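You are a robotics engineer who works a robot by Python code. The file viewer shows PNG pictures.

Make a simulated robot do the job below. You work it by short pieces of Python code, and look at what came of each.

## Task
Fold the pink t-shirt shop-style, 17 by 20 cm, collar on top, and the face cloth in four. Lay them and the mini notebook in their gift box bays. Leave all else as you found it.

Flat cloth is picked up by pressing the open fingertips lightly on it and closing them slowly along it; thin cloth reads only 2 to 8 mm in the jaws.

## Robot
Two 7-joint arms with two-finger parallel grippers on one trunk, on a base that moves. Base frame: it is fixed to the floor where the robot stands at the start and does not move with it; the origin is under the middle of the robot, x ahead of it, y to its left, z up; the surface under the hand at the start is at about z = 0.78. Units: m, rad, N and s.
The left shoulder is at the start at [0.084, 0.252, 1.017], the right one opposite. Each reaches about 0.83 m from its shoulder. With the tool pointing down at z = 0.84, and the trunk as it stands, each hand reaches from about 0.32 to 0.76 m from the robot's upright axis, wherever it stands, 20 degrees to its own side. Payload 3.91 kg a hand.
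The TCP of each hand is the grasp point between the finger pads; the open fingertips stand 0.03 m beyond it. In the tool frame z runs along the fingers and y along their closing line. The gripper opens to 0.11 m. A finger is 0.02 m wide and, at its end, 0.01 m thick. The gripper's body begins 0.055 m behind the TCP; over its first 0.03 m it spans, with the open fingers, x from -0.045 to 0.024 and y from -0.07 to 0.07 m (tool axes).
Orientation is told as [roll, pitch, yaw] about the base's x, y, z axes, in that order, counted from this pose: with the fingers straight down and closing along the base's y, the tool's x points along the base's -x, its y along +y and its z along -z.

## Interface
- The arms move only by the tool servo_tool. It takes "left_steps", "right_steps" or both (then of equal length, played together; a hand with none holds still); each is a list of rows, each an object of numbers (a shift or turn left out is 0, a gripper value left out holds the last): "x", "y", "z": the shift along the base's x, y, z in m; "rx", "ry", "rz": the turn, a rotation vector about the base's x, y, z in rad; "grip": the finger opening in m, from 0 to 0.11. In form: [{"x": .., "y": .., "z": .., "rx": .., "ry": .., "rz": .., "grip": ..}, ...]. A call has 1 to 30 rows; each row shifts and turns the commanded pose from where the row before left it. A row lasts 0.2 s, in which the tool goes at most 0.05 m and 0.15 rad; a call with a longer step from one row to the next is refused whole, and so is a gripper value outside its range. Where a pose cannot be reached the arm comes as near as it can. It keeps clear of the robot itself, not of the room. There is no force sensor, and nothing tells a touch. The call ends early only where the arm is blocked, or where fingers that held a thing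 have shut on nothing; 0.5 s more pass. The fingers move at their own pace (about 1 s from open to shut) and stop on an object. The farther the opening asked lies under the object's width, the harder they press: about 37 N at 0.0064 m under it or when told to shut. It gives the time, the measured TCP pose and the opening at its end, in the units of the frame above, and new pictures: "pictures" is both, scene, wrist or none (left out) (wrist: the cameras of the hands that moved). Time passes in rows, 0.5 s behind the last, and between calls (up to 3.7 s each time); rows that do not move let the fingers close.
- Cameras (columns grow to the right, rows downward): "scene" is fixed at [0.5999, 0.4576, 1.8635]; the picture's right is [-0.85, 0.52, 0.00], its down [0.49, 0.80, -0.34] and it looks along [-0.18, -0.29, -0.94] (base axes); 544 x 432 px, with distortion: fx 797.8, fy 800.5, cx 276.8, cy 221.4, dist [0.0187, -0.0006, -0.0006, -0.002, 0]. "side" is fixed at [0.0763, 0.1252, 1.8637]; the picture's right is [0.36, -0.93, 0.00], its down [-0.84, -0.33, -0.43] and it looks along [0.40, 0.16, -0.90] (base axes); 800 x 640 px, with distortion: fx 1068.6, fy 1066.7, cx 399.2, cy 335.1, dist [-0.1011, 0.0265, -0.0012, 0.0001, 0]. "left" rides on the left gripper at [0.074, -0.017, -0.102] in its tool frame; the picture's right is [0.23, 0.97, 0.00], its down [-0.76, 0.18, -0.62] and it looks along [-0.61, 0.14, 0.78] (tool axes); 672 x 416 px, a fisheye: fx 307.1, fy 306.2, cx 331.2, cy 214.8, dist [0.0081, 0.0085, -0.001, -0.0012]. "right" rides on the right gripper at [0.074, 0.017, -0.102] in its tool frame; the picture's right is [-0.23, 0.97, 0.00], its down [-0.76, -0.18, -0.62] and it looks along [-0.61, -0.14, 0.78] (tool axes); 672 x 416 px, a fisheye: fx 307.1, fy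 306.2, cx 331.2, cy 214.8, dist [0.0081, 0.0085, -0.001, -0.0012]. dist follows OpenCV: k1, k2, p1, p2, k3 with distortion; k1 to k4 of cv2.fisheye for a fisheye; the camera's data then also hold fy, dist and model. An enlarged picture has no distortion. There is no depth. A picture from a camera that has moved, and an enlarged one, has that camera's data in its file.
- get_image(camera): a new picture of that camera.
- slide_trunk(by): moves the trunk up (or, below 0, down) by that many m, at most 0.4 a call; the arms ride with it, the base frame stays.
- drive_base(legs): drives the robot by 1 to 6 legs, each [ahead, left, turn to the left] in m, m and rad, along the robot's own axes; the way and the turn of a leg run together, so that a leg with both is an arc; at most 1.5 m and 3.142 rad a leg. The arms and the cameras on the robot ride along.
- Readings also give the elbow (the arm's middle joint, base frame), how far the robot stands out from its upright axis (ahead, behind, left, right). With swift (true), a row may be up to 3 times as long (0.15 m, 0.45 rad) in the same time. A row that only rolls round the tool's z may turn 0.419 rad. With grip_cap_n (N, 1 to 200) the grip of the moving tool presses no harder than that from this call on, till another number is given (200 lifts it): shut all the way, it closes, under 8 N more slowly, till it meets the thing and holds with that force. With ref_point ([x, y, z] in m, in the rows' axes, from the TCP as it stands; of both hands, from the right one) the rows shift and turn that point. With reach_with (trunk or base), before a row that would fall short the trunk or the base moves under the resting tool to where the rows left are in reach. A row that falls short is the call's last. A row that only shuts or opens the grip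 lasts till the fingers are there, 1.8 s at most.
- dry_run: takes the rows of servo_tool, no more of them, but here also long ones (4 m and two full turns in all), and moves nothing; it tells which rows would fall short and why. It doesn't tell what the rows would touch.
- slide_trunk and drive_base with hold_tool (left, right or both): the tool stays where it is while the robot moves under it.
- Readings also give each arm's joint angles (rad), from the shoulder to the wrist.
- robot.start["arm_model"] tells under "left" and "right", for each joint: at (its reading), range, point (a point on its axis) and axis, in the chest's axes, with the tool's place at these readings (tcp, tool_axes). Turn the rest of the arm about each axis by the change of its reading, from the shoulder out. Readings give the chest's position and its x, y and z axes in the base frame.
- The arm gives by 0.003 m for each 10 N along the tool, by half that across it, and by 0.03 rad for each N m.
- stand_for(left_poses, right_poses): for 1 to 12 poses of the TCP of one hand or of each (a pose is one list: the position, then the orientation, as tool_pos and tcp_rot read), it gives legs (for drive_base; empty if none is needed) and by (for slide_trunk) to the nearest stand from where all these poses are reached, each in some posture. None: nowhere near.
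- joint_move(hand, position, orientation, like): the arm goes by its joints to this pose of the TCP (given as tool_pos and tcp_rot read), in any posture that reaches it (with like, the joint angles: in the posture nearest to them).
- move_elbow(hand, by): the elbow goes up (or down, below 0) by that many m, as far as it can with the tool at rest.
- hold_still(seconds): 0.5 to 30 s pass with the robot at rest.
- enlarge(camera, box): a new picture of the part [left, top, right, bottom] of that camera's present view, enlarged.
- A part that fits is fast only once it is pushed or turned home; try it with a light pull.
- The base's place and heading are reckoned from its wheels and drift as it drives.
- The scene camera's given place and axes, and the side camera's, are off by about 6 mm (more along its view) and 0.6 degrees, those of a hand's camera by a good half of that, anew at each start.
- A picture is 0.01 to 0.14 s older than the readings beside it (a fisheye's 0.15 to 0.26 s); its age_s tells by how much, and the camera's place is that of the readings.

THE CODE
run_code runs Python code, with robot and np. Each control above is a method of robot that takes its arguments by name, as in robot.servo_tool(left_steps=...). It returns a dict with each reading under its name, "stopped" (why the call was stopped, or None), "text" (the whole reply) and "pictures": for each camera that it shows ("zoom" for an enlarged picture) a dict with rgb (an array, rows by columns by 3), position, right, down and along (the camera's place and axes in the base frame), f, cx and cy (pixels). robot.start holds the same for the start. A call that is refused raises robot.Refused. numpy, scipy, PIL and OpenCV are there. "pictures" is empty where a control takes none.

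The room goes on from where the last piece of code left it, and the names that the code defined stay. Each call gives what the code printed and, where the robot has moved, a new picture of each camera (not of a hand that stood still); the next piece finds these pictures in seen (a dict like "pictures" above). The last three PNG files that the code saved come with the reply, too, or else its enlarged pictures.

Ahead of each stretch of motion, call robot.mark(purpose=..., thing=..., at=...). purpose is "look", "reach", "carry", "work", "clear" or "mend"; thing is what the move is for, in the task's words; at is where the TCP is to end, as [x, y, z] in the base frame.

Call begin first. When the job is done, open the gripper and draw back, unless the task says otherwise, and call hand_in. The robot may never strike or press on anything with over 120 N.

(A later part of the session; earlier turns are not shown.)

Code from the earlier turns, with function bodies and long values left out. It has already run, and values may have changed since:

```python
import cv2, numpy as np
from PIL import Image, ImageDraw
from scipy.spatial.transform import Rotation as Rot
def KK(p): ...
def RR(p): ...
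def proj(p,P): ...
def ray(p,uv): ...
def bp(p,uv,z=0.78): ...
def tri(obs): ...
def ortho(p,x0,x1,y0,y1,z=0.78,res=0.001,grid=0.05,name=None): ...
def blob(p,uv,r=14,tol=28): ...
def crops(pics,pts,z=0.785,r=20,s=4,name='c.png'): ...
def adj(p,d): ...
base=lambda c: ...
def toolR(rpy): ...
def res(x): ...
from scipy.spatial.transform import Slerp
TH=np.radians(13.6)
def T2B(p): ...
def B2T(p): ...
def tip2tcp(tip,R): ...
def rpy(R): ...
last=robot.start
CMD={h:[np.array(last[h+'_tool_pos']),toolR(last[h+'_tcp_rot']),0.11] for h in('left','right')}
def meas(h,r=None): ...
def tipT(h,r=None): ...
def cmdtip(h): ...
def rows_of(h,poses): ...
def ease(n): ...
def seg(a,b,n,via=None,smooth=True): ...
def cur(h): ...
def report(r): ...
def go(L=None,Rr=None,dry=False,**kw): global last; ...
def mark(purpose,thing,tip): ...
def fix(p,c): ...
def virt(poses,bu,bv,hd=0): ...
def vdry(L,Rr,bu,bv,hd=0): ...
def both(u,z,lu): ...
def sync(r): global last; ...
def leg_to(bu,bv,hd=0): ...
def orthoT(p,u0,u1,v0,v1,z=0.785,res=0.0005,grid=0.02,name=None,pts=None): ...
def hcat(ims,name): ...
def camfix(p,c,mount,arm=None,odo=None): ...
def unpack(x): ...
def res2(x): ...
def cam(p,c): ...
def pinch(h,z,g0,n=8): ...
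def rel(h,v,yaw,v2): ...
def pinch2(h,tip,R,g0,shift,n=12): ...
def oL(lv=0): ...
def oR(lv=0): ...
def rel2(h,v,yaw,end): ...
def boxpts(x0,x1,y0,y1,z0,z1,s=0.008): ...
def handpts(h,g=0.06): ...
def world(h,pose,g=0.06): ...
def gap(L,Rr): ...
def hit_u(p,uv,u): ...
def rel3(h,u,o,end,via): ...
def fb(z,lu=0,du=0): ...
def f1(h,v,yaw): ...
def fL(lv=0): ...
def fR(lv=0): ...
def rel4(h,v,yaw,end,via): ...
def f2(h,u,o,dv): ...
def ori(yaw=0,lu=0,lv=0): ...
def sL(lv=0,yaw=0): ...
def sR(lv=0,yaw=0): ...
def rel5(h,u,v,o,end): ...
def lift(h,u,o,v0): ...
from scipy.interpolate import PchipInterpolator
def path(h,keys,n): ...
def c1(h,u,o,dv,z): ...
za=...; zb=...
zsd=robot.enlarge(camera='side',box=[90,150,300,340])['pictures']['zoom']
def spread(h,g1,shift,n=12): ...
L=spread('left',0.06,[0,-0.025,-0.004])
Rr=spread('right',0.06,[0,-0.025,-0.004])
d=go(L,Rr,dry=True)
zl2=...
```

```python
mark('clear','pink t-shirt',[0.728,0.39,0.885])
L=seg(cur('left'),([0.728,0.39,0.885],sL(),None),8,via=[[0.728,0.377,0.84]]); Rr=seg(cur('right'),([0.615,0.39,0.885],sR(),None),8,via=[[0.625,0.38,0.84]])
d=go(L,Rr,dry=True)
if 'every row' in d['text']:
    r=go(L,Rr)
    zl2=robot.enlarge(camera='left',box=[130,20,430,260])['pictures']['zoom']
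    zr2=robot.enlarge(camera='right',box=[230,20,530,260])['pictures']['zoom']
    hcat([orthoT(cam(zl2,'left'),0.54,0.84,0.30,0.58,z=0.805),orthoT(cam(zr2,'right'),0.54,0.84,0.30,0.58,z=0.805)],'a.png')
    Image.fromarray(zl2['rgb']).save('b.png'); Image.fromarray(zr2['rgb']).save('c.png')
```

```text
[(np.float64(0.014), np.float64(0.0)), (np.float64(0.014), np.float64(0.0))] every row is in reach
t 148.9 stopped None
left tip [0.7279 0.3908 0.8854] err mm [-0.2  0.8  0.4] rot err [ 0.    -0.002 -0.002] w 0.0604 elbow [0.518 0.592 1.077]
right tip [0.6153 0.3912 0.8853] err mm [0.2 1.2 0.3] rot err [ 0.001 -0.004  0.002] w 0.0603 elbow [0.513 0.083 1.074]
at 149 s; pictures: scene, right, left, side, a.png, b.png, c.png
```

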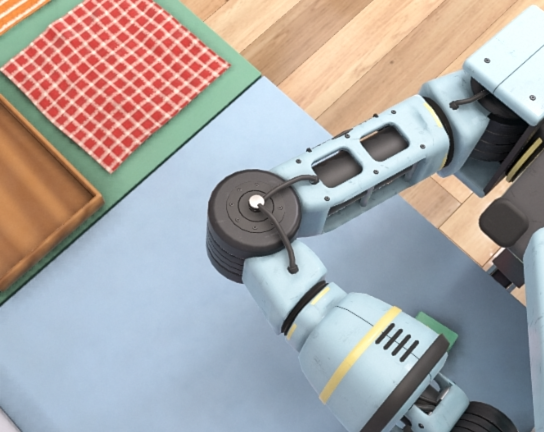

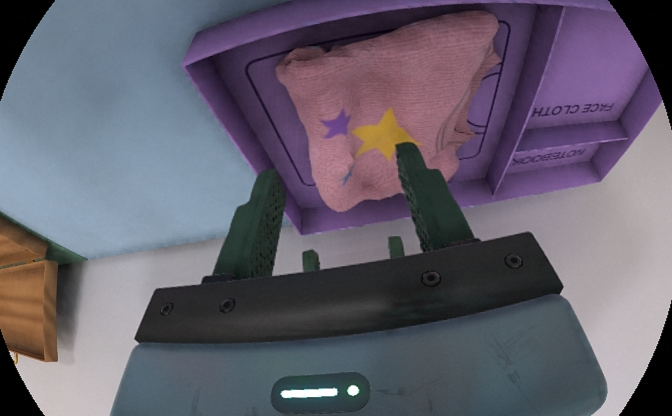

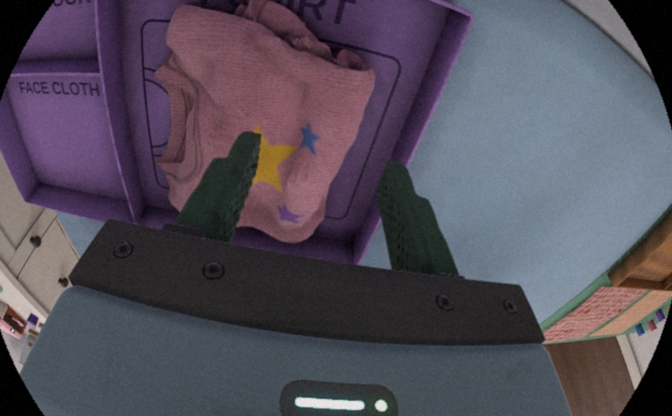

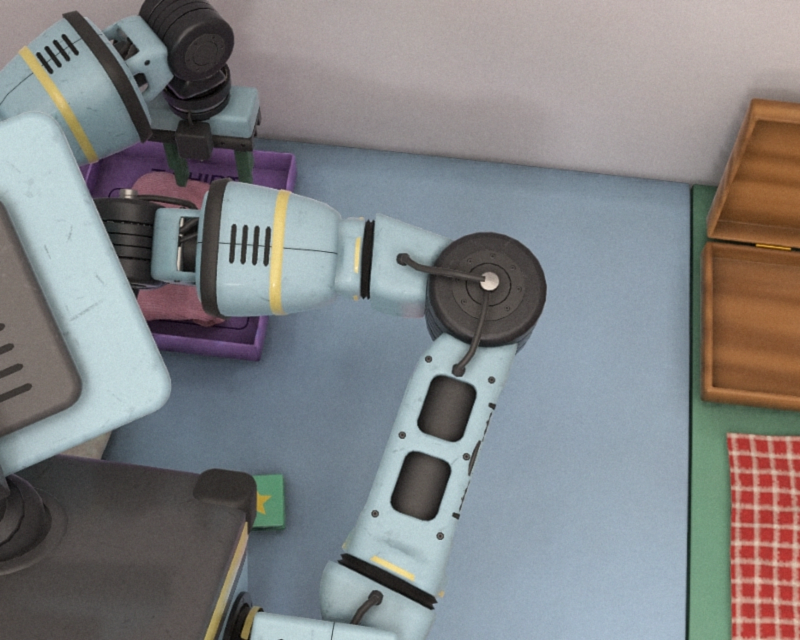

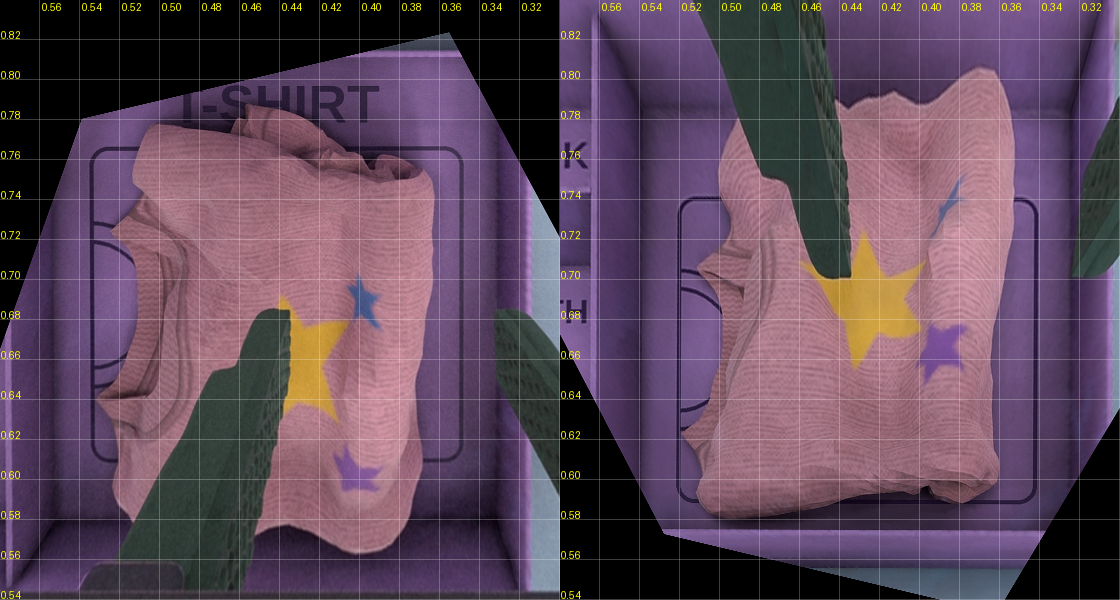

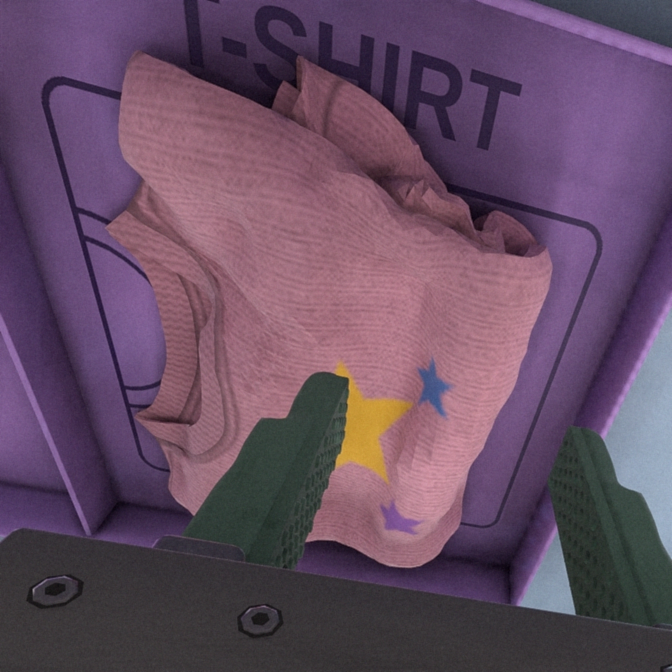

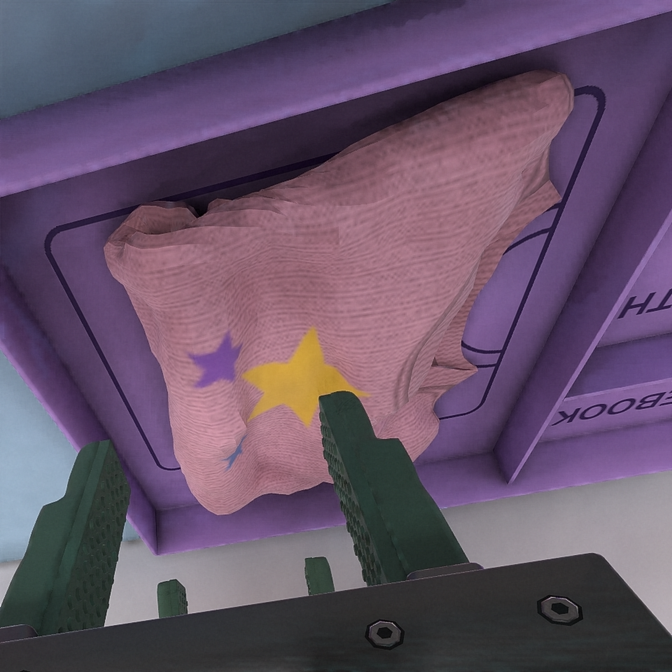

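```python
ZL=cam(zl2,'left'); ZR=cam(zr2,'right')
for nm,a,b in [('colF',(107,230),(477,372)),('colN',(135,415),(560,198)),('P',(399,519),(216,362)),('B',(434,386),(235,455)),('star tip',(341,362),(325,424)),('star tip2',(388,483),(244,372)),('shN',(172,492),(571,85)),('shF',(122,130),(438,430))]:
    X,e=tri([(ZL,a),(ZR,b)]); print(nm,np.round(B2T(X),4),e)
for z in (0.79,0.80,0.81):
    print(z,'far',np.round(B2T(bp(ZL,[(133,55),(119,130),(141,183)],z))[:,:2],3).tolist(),'near',np.round(B2T(bp(ZR,[(545,70),(572,85),(570,120),(550,155)],z))[:,:2],3).tolist())
print('bay marks L',np.round(B2T(bp(ZL,[(43,100),(601,240)],0.787)),3).tolist(),'R',np.round(B2T(bp(ZR,[(603,100),(46,245)],0.787)),3).tolist())
zsd=robot.enlarge(camera='side',box=[80,140,300,340])
```

```text
colF [0.7216 0.5232 0.7967] [0.0053, 0.0053]
colN [0.6343 0.5329 0.7932] [0.005, 0.005]
P [0.6339 0.3975 0.8348] [0.005, 0.005]
B [0.7038 0.3941 0.8288] [0.0049, 0.0049]
star tip [0.7021 0.4353 0.8224] [0.0007, 0.0007]
star tip2 [0.6494 0.4061 0.8281] [0.0044, 0.0044]
shN [0.592  0.519  0.7997] [0.0056, 0.0056]
shF [0.7571 0.5074 0.8038] [0.0049, 0.0049]
0.79 far [[0.775, 0.512], [0.753, 0.521], [0.738, 0.517]] near [[0.59, 0.508], [0.596, 0.519], [0.607, 0.522], [0.617, 0.519]]
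0.8 far [[0.776, 0.507], [0.755, 0.516], [0.741, 0.512]] near [[0.584, 0.503], [0.59, 0.513], [0.601, 0.516], [0.61, 0.513]]
0.81 far [[0.778, 0.502], [0.758, 0.511], [0.744, 0.507]] near [[0.579, 0.498], [0.585, 0.507], [0.594, 0.51], [0.604, 0.507]]
bay marks L [[0.755, 0.546, 0.787], [0.758, 0.345, 0.787]] R [[0.605, 0.533, 0.787], [0.604, 0.337, 0.787]]
at 149 s; pictures: 187_zoom.png
```

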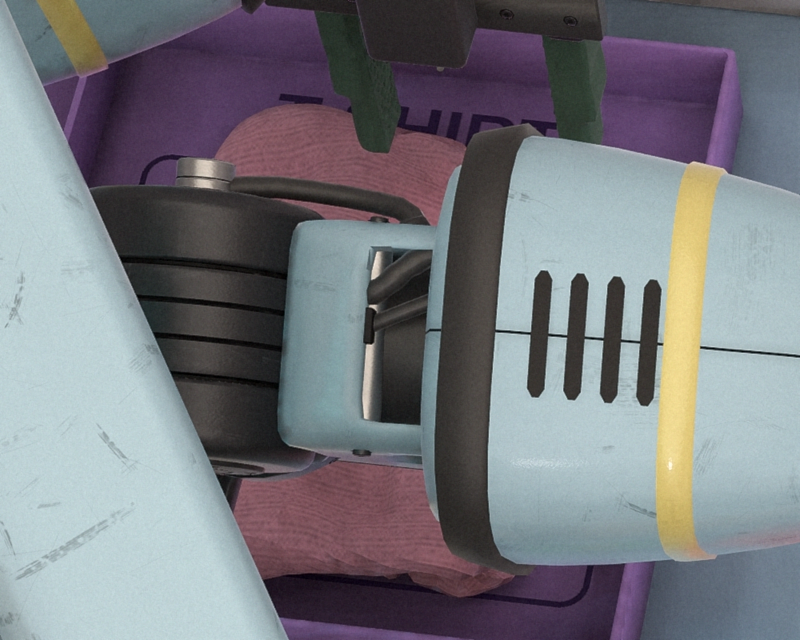

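```python
def tL(lv=0): return ori(-179.9,3,lv)
def tR(lv=0): return ori(0,-16,lv)
UL,UR=0.746,0.613
def here(): 
    b=last['robot x, y, heading']; t=B2T([b[0],b[1],0]); return t[0],t[1],np.degrees(b[2]-TH)
print(here())
for lv in (10,6):
    ks=[(0.50,0.85,lv),(0.50,0.792,lv),(0.485,0.792,lv),(0.49,0.94,0)]
    Ls=[([UL,v,z],tL(a),None) for v,z,a in ks]; Rs=[([UR,v,z],tR(a),None) for v,z,a in ks]
    print(lv,gap(Ls,Rs),vdry(Ls,Rs,*here())[:300])
for bv in (0.118,0.10):
    ks=[(bv+0.072,0.94,0),(0.14,0.87,-4),(0.10,0.80,-8),(0.07,0.83,0)]
    Ls=[([UL,v,z],tL(a),None) for v,z,a in ks]; Rs=[([UR,v,z],tR(a),None) for v,z,a in ks]
    print(bv,vdry(Ls,Rs,0.112,bv,0)[:300])
```

```text
(np.float64(0.11180735832288707), np.float64(0.41792765477395427), np.float64(-0.7084496095564771))
10 [0.044 0.044 0.044 0.044] every row is in reach
6 [0.044 0.044 0.044 0.044] every row is in reach
0.118 left hand would fall short: row 3, 4 (row 3: the arm would meet the robot's body; short by 0.018 m and 0.017 rad; no clear posture reaches the last pose from here; it does with the base 0.0 m ahead and -0.1 to the left; it does with the tool turned by [0.052, -0.262, 0.0] rad about the base axes; wi
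0.1 every row is in reach
at 149 s; pictures: scene, side
```

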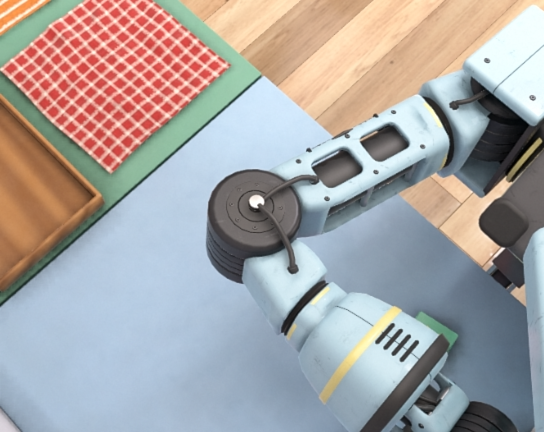

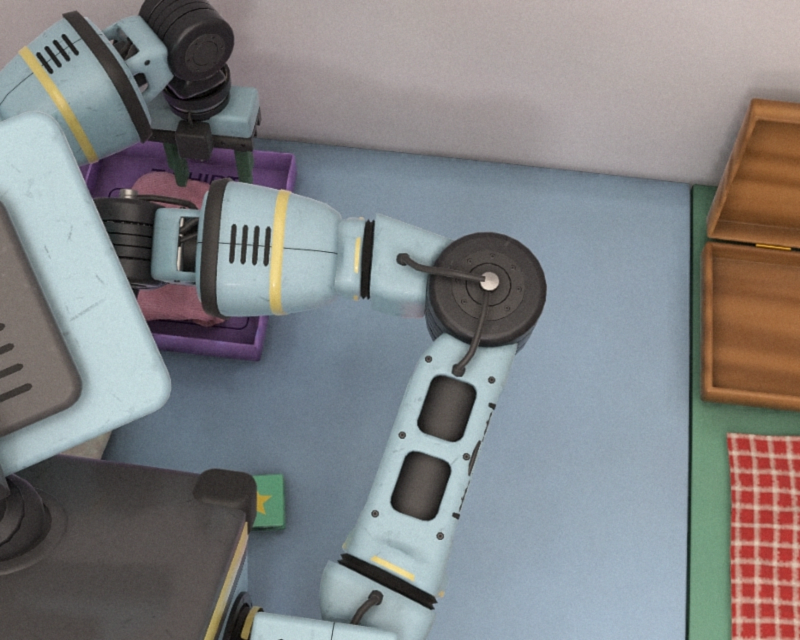

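```python
mark('mend','pink t-shirt',[UL,0.501,0.79])
tl=[UL,0.501,0.7905]; tr=[UR,0.502,0.7925]
L=path('left',[([UL,0.47,0.872],tL(7),0.045),([UL,0.501,0.835],tL(10),0.04),(tl,tL(10),0.04)],14)
Rr=path('right',[([UR,0.47,0.872],tR(7),0.045),([UR,0.502,0.837],tR(10),0.04),(tr,tR(10),0.04)],14)
print(gap(L,Rr).min()); d=go(L,Rr,dry=True)
if 'every row' in d['text']:
    r=go(L,Rr)
    za=robot.enlarge(camera='right',box=[220,50,460,250]); zb=robot.enlarge(camera='left',box=[200,30,450,240])
```

```text
0.044
[(np.float64(0.018), np.float64(0.024)), (np.float64(0.017), np.float64(0.034))] every row is in reach
t 152.3 stopped None
left tip [0.746  0.5031 0.7947] err mm [-0.   1.9  4.3] rot err [ 0.009 -0.001  0.   ] w 0.0376 elbow [0.525 0.741 1.03 ]
right tip [0.6134 0.503  0.7951] err mm [0.3 0.9 2.6] rot err [ 0.004 -0.003 -0.001] w 0.039 elbow [0.521 0.234 1.035]
at 152 s; pictures: scene, right, left, side, 195_zoom.png, 196_zoom.png
```

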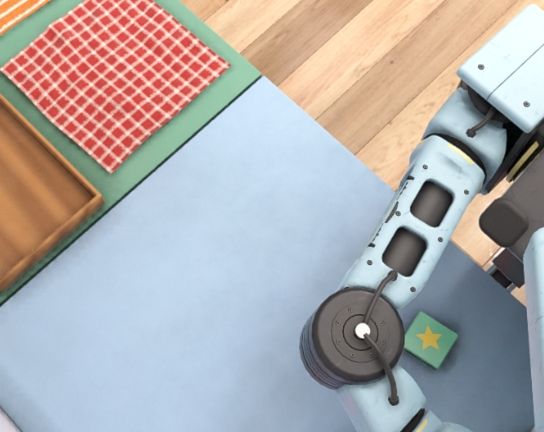

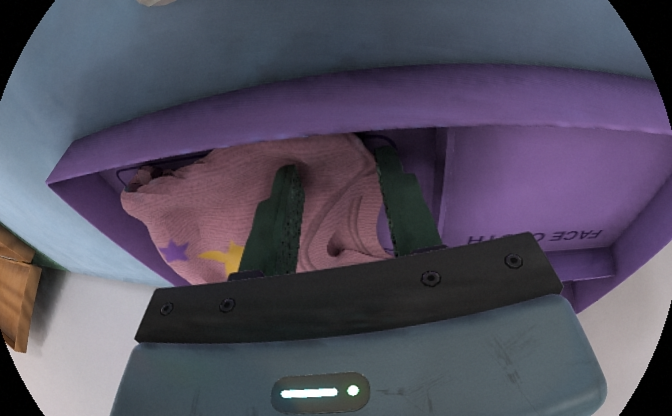

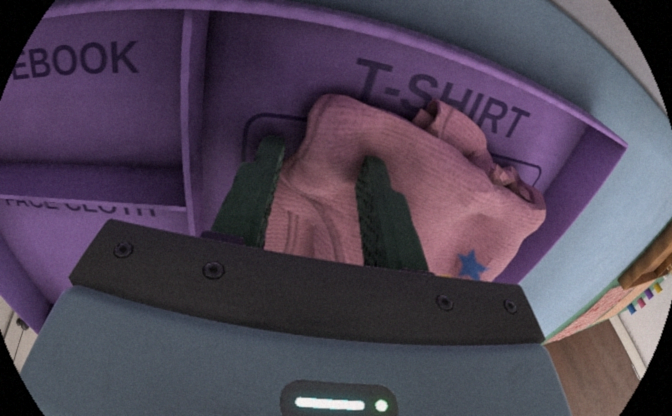

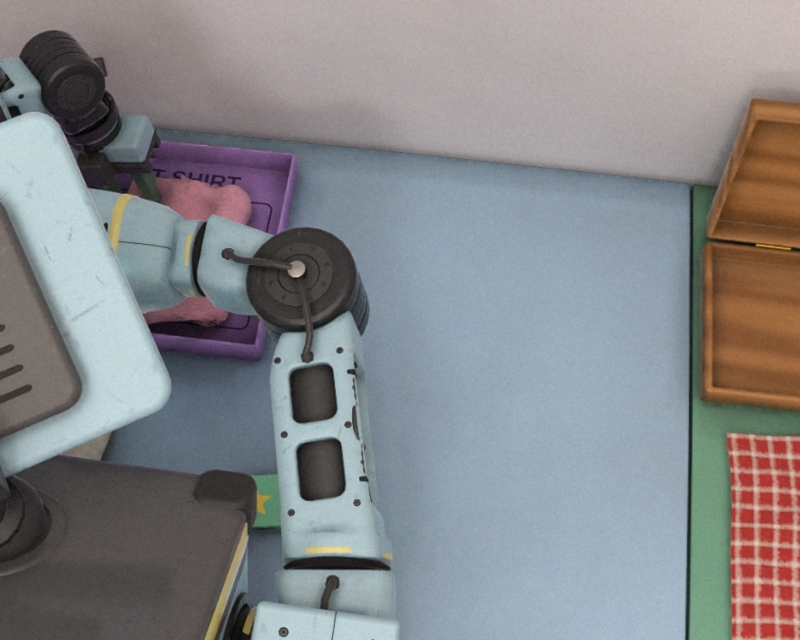

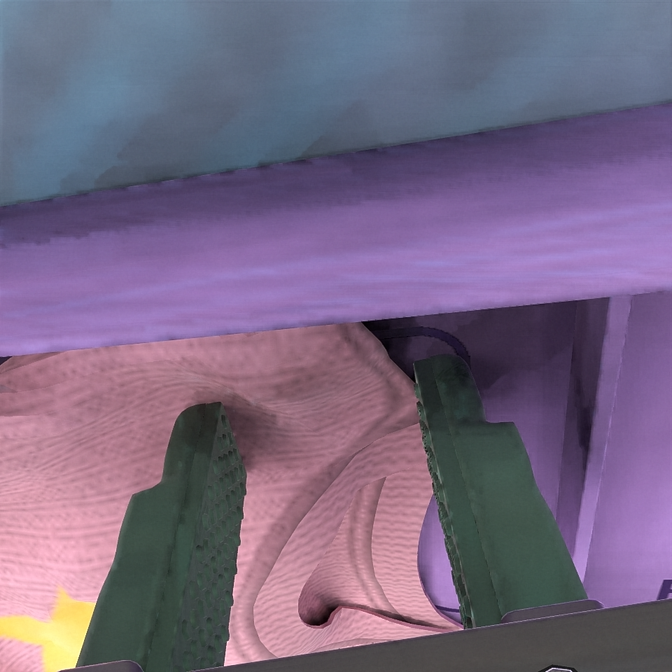

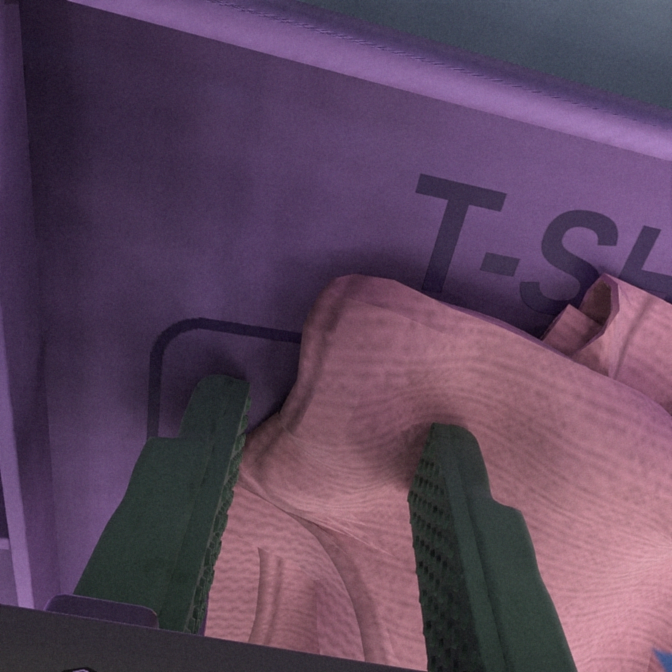

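```python
mark('mend','pink t-shirt',[UL,0.486,0.792])
tl=[UL,0.501,0.7915]; tr=[UR,0.502,0.7925]
r=go(pinch2('left',tl,tL(10),0.038,[0,-0.015,0],10),pinch2('right',tr,tR(10),0.039,[0,-0.015,0],10))
za=robot.enlarge(camera='right',box=[220,50,460,250]); zb=robot.enlarge(camera='left',box=[200,30,450,240])
```

```text
t 154.8 stopped None
left tip [0.7466 0.4863 0.7935] err mm [0.5 0.2 2. ] rot err [0.004 0.    0.003] w 0.0039 elbow [0.528 0.727 1.028]
right tip [0.6137 0.4881 0.7938] err mm [0.6 1.  1.3] rot err [ 0.002 -0.004  0.005] w 0.0027 elbow [0.523 0.219 1.035]
at 155 s; pictures: scene, right, left, side, 199_zoom.png, 200_zoom.png
```

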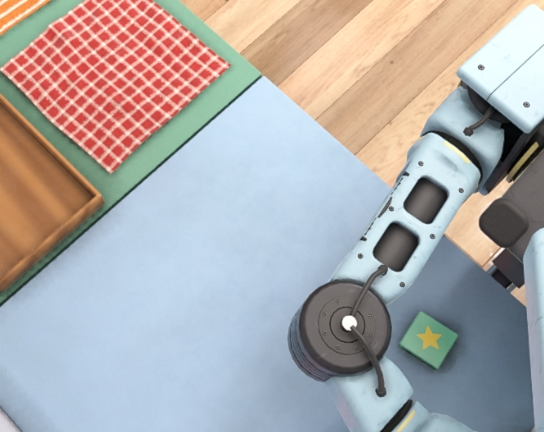

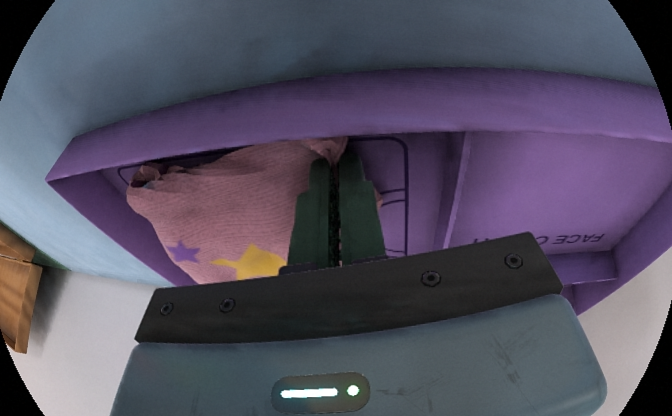

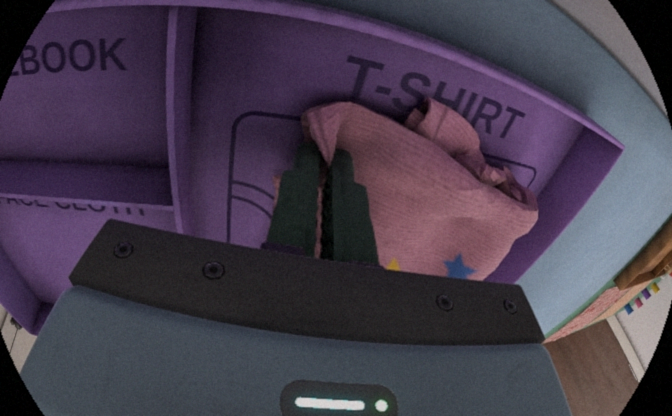

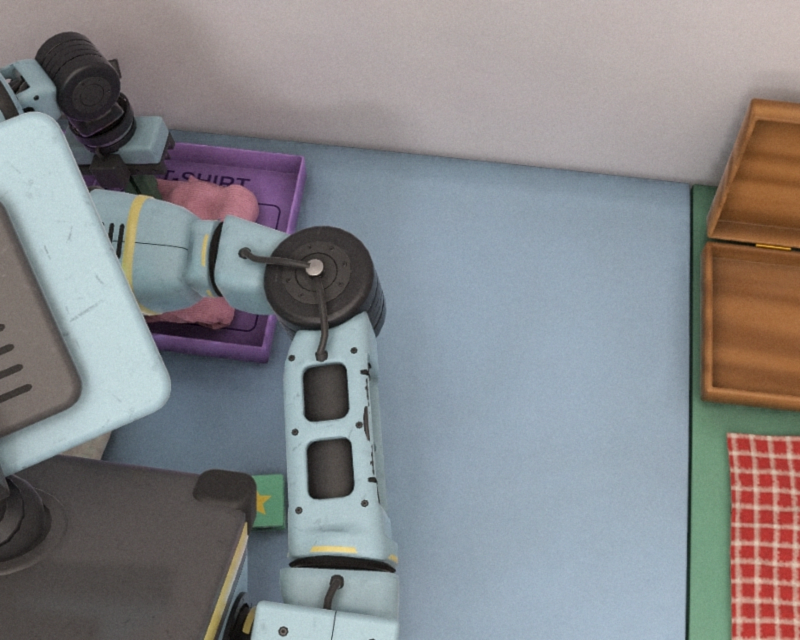

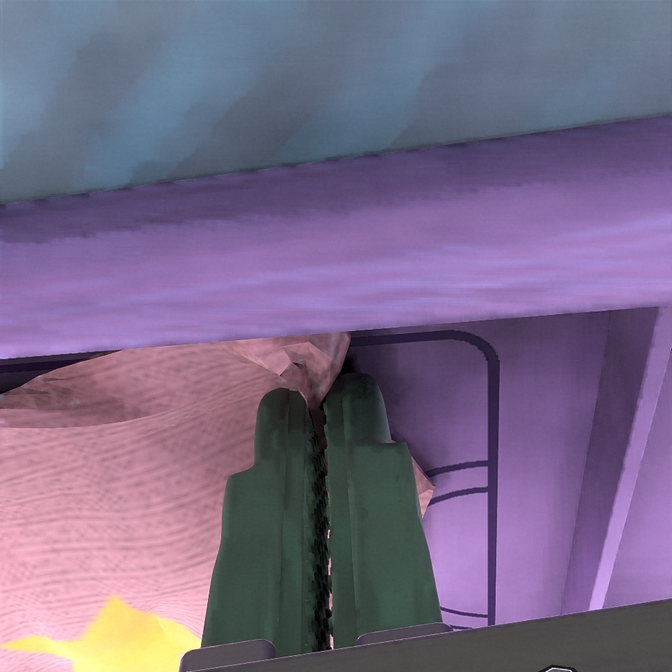

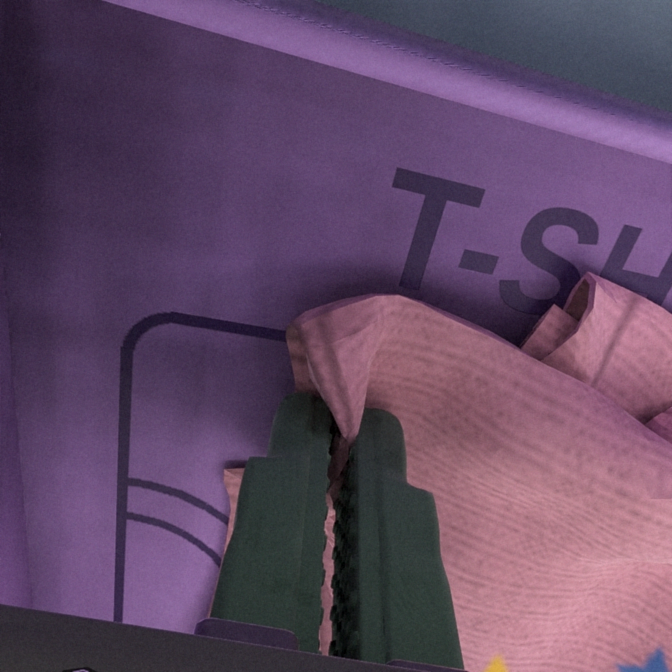

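```python
mark('mend','pink t-shirt',[UL,0.485,0.945])
L=seg(cur('left'),([UL,0.485,0.945],tL(0),None),12,via=[[UL,0.465,0.87]]); Rr=seg(cur('right'),([UR,0.484,0.945],tR(0),None),12,via=[[UR,0.465,0.87]])
d=go(L,Rr,dry=True)
if 'every row' in d['text']:
    r=go(L,Rr)
    za=robot.enlarge(camera='right',box=[140,0,420,240]); zb=robot.enlarge(camera='left',box=[230,0,510,240])
```

```text
[(np.float64(0.016), np.float64(0.018)), (np.float64(0.016), np.float64(0.018))] every row is in reach
t 157.6 stopped None
left tip [0.7465 0.4854 0.9456] err mm [0.6 0.4 0.6] rot err [-0.001  0.004  0.002] w 0.0039 elbow [0.518 0.672 1.111]
right tip [0.614  0.484  0.9453] err mm [ 0.9 -0.1  0.3] rot err [ 0.003 -0.001  0.   ] w 0.0026 elbow [0.515 0.181 1.105]
at 158 s; pictures: scene, right, left, side, 204_zoom.png, 205_zoom.png
```

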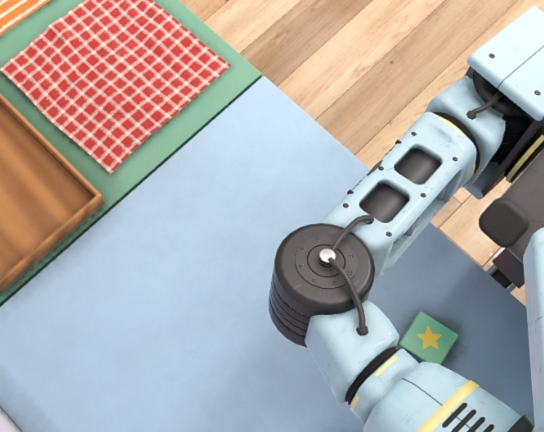

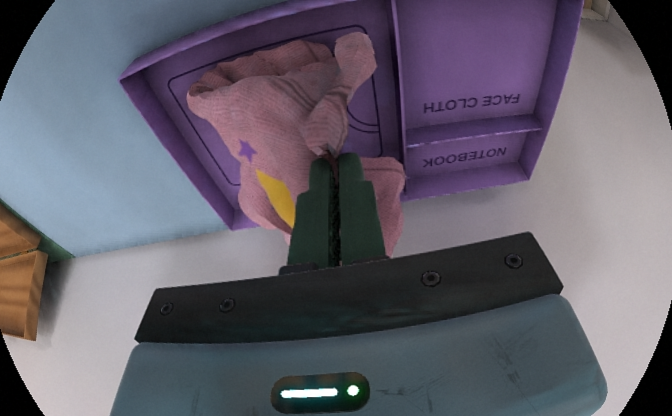

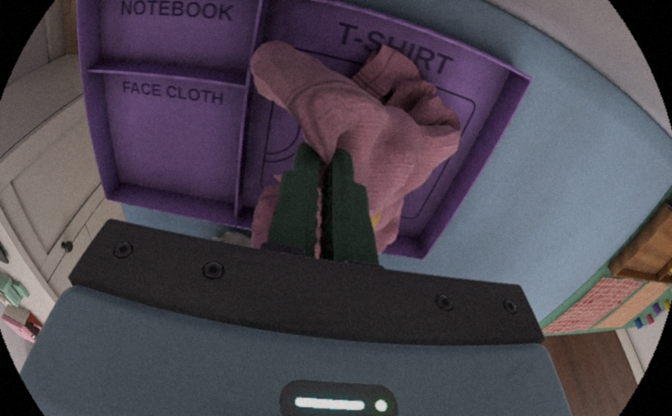

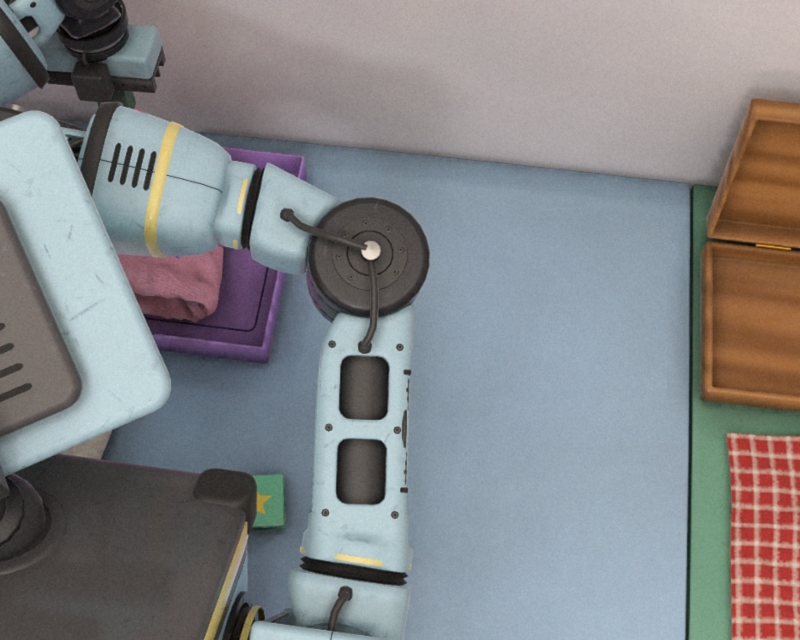

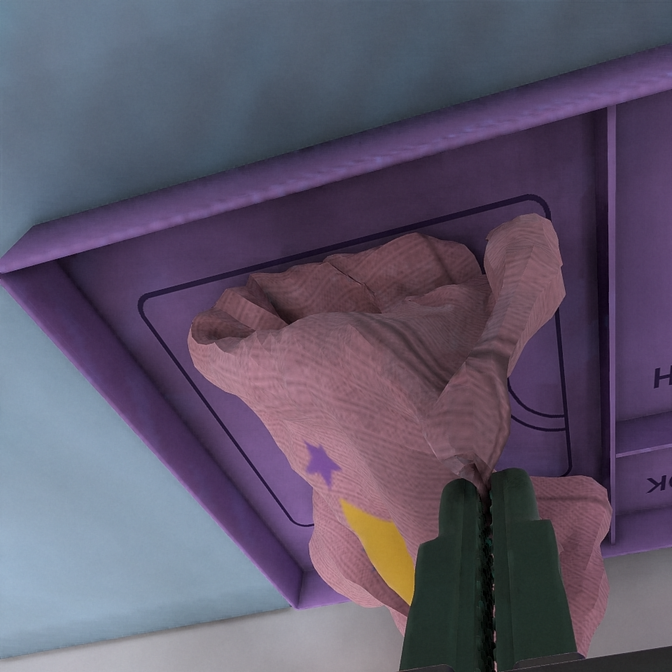

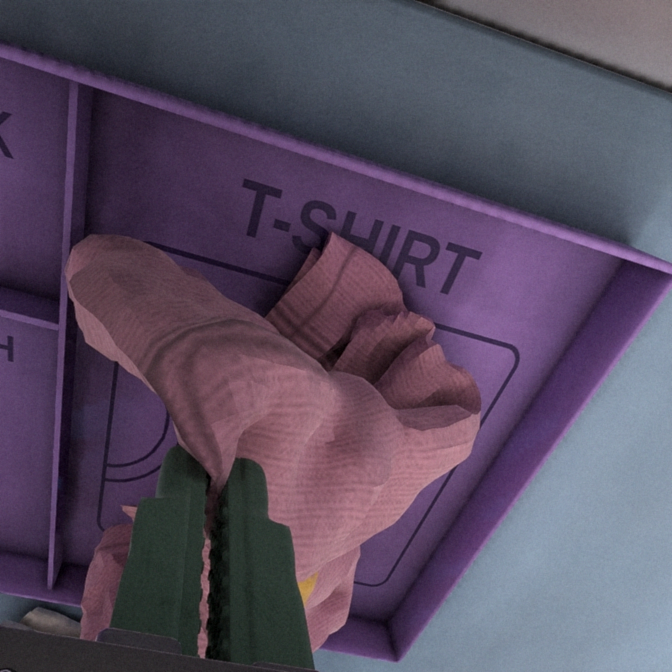

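```python
mark('mend','pink t-shirt',[UL,0.18,0.945])
lg=leg_to(0.112,0.112); print(lg)
r=robot.drive_base(legs=[lg]); sync(r); print(r['stopped'],here()); report(r)
za=robot.enlarge(camera='right',box=[280,0,600,240]); zb=robot.enlarge(camera='left',box=[60,0,400,240])
```

```text
[0.0020840030318859085, -0.3059225660625224, 0.01236477827122881]
None (np.float64(0.1131772814156552), np.float64(0.11058803267696547), np.float64(0.32287442167900404))
t 161.3 stopped None
left tip [0.745  0.1873 0.9456] err mm [0. 0. 0.] rot err [0. 0. 0.] w 0.0039 elbow [0.515 0.371 1.111]
right tip [0.6123 0.1842 0.9455] err mm [0. 0. 0.] rot err [0. 0. 0.] w 0.0026 elbow [ 0.518 -0.119  1.105]
at 161 s; pictures: scene, right, left, side, 208_zoom.png, 209_zoom.png
```

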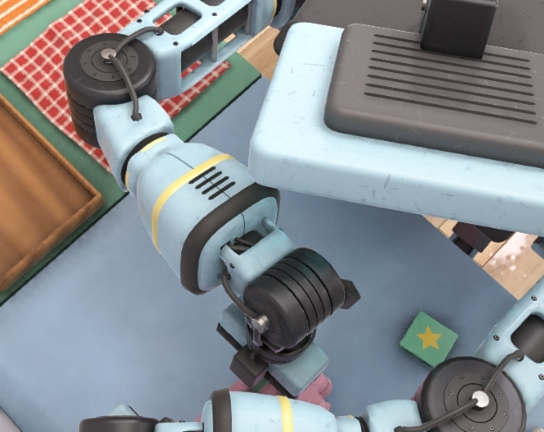

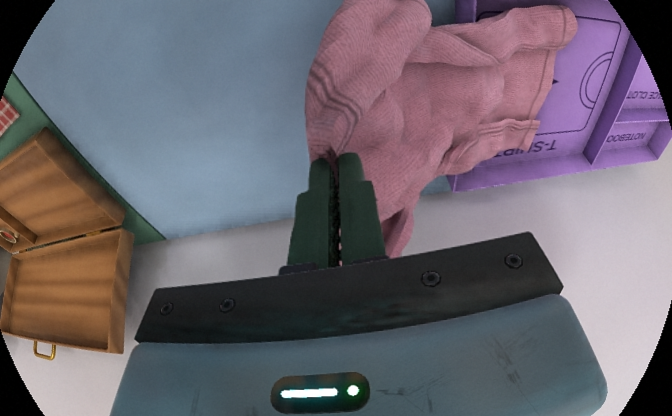

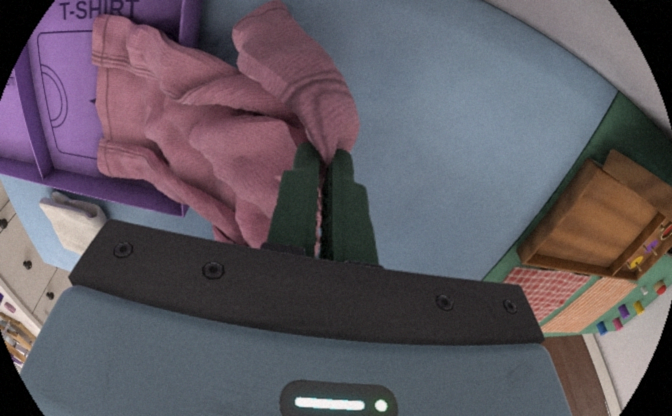

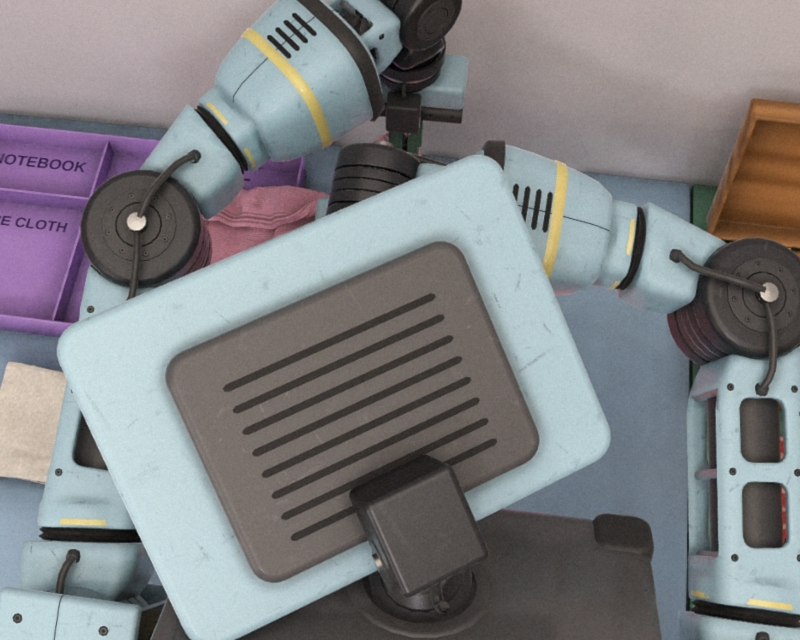

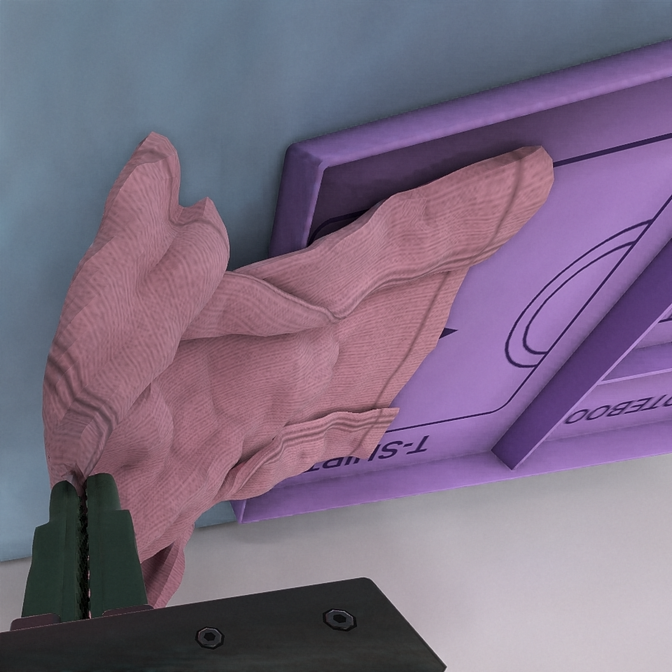

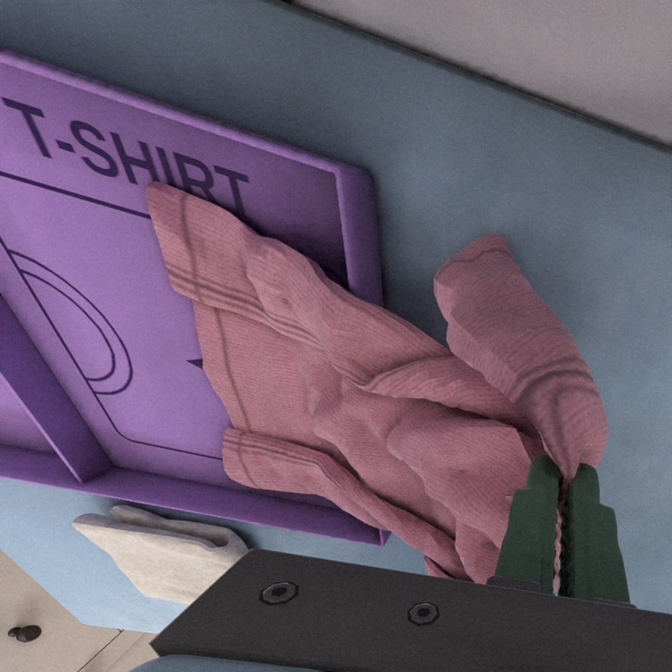

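```python
def o1(h,u,o,dv):
    return path(h,[([u,0.135+dv,0.875],o(-2),None),([u,0.082+dv,0.797],o(-3),None)],13)
L=o1('left',0.742,tL,0.005); Rr=o1('right',0.609,tR,0)
def o1r(u,o,dv,P):
    a=P[-1]; Q=[(a[0],a[1],0.025)]
    Q+=seg((a[0],a[1],0.025),([u,0.055+dv,0.83],o(5),0.03),5,via=[[u,0.06+dv,0.798]],smooth=False)
    Q+=seg(Q[-1],([u,0.10+dv,0.905],o(0),0.04),7,via=[[u,0.055+dv,0.88]])
    return Q
L2=o1r(0.742,tL,0.005,L); R2=o1r(0.609,tR,0,Rr)
d=go(L+L2,Rr+R2,dry=True)
if 'every row' in d['text']:
    mark('mend','pink t-shirt',[0.742,0.087,0.797]); r=go(L,Rr)
    mark('clear','pink t-shirt',[0.742,0.105,0.905]); r=go(L2,R2)
    S14={c:robot.get_image(camera=c)['pictures'][c] for c in('left','right')}
    za=robot.enlarge(camera='right',box=[270,0,620,240])['pictures']['zoom']; zb=robot.enlarge(camera='left',box=[50,0,400,240])['pictures']['zoom']
    hcat([orthoT(cam(zb,'left'),0.50,0.86,0.02,0.52,z=0.795,res=0.0007),orthoT(cam(za,'right'),0.50,0.86,0.02,0.52,z=0.795,res=0.0007)],'a.png')
    Image.fromarray(zb['rgb']).save('b.png'); Image.fromarray(za['rgb']).save('c.png')
```

```text
[(np.float64(0.017), np.float64(0.028)), (np.float64(0.017), np.float64(0.028))] every row is in reach
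t 164.7 stopped None
left tip [0.7415 0.0867 0.7966] err mm [-0.6 -0.1 -0.4] rot err [-0.005 -0.004 -0.002] w 0.0039 elbow [0.517 0.275 1.029]
right tip [0.6093 0.0815 0.7968] err mm [ 0.3 -0.4 -0.2] rot err [-0.005 -0.001 -0.004] w 0.0026 elbow [ 0.517 -0.235  1.017]
t 168.3 stopped None
left tip [0.742  0.1052 0.9055] err mm [-0.1  0.2  0.5] rot err [ 0.001 -0.003 -0.002] w 0.0408 elbow [0.516 0.298 1.084]
right tip [0.6087 0.0999 0.9058] err mm [-0.3 -0.1  0.8] rot err [-0.002 -0.    -0.001] w 0.0406 elbow [ 0.517 -0.205  1.082]
at 168 s; pictures: scene, right, left, side, a.png, b.png, c.png
```

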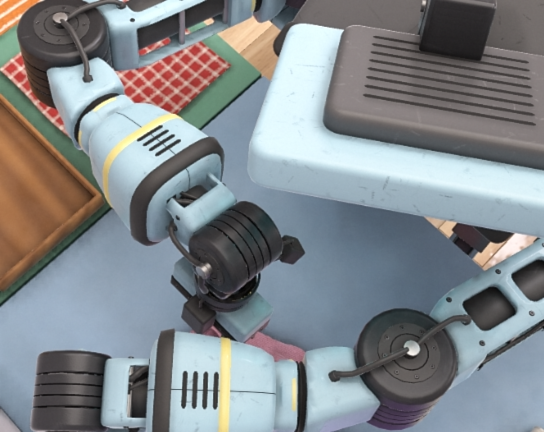

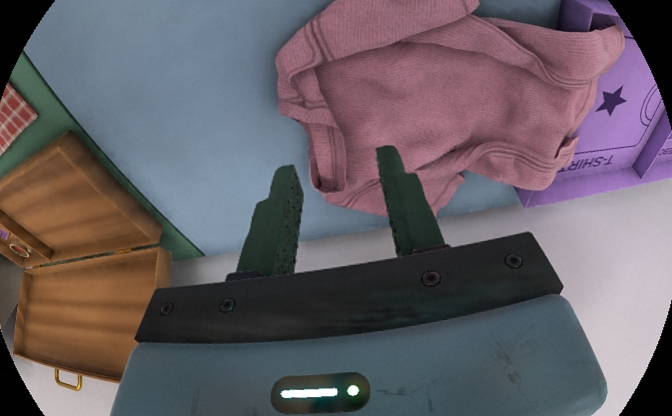

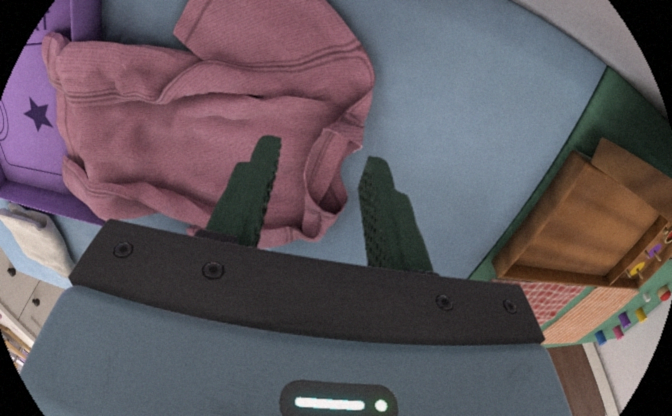

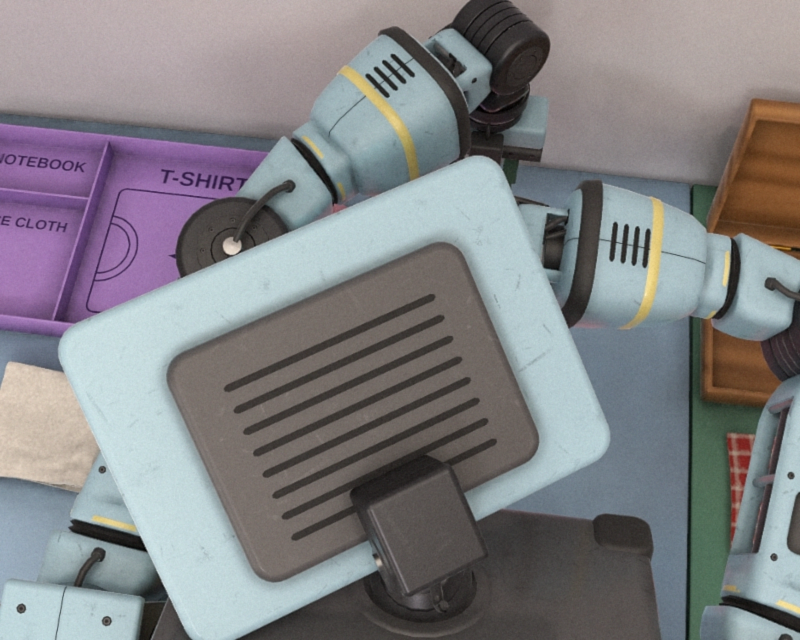

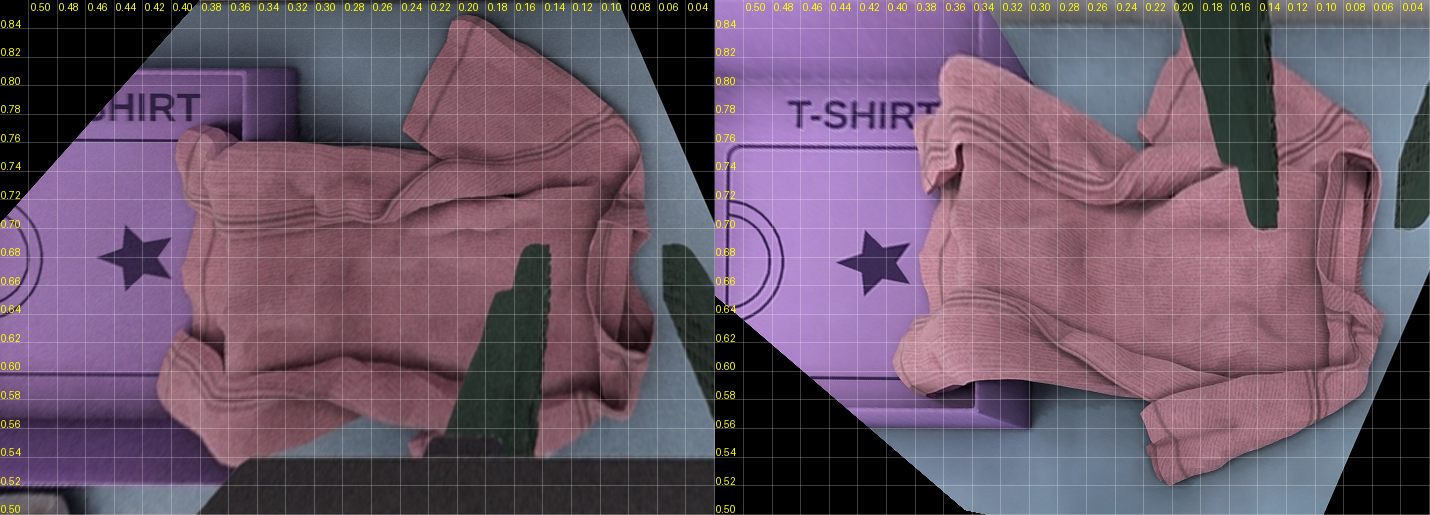

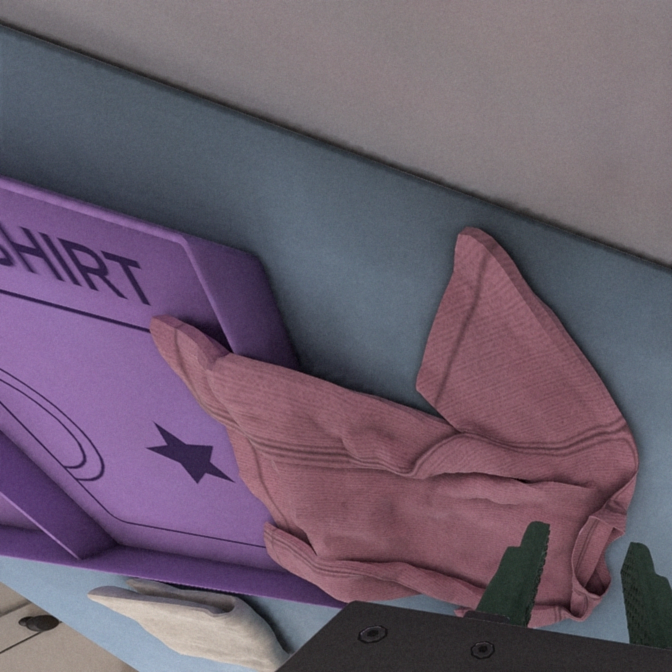

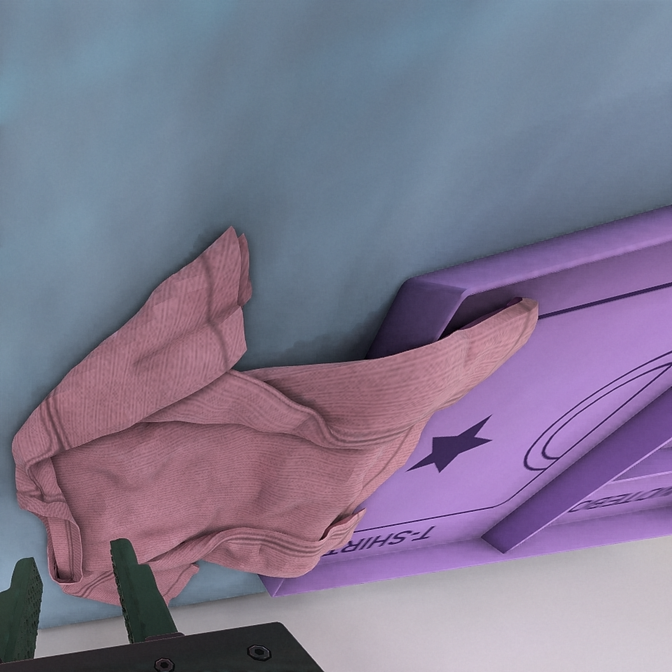

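```python
zl3=robot.enlarge(camera='left',box=[260,70,420,250])['pictures']['zoom']
zr3=robot.enlarge(camera='right',box=[240,20,420,220])['pictures']['zoom']
hcat([orthoT(cam(zl3,'left'),0.56,0.80,0.03,0.20,z=0.795,res=0.0003,grid=0.01),orthoT(cam(zr3,'right'),0.56,0.80,0.03,0.20,z=0.795,res=0.0003,grid=0.01)],'a.png')
Image.fromarray(zl3['rgb']).save('b.png'); Image.fromarray(zr3['rgb']).save('c.png')
```

```text
at 168 s; pictures: a.png, b.png, c.png
```

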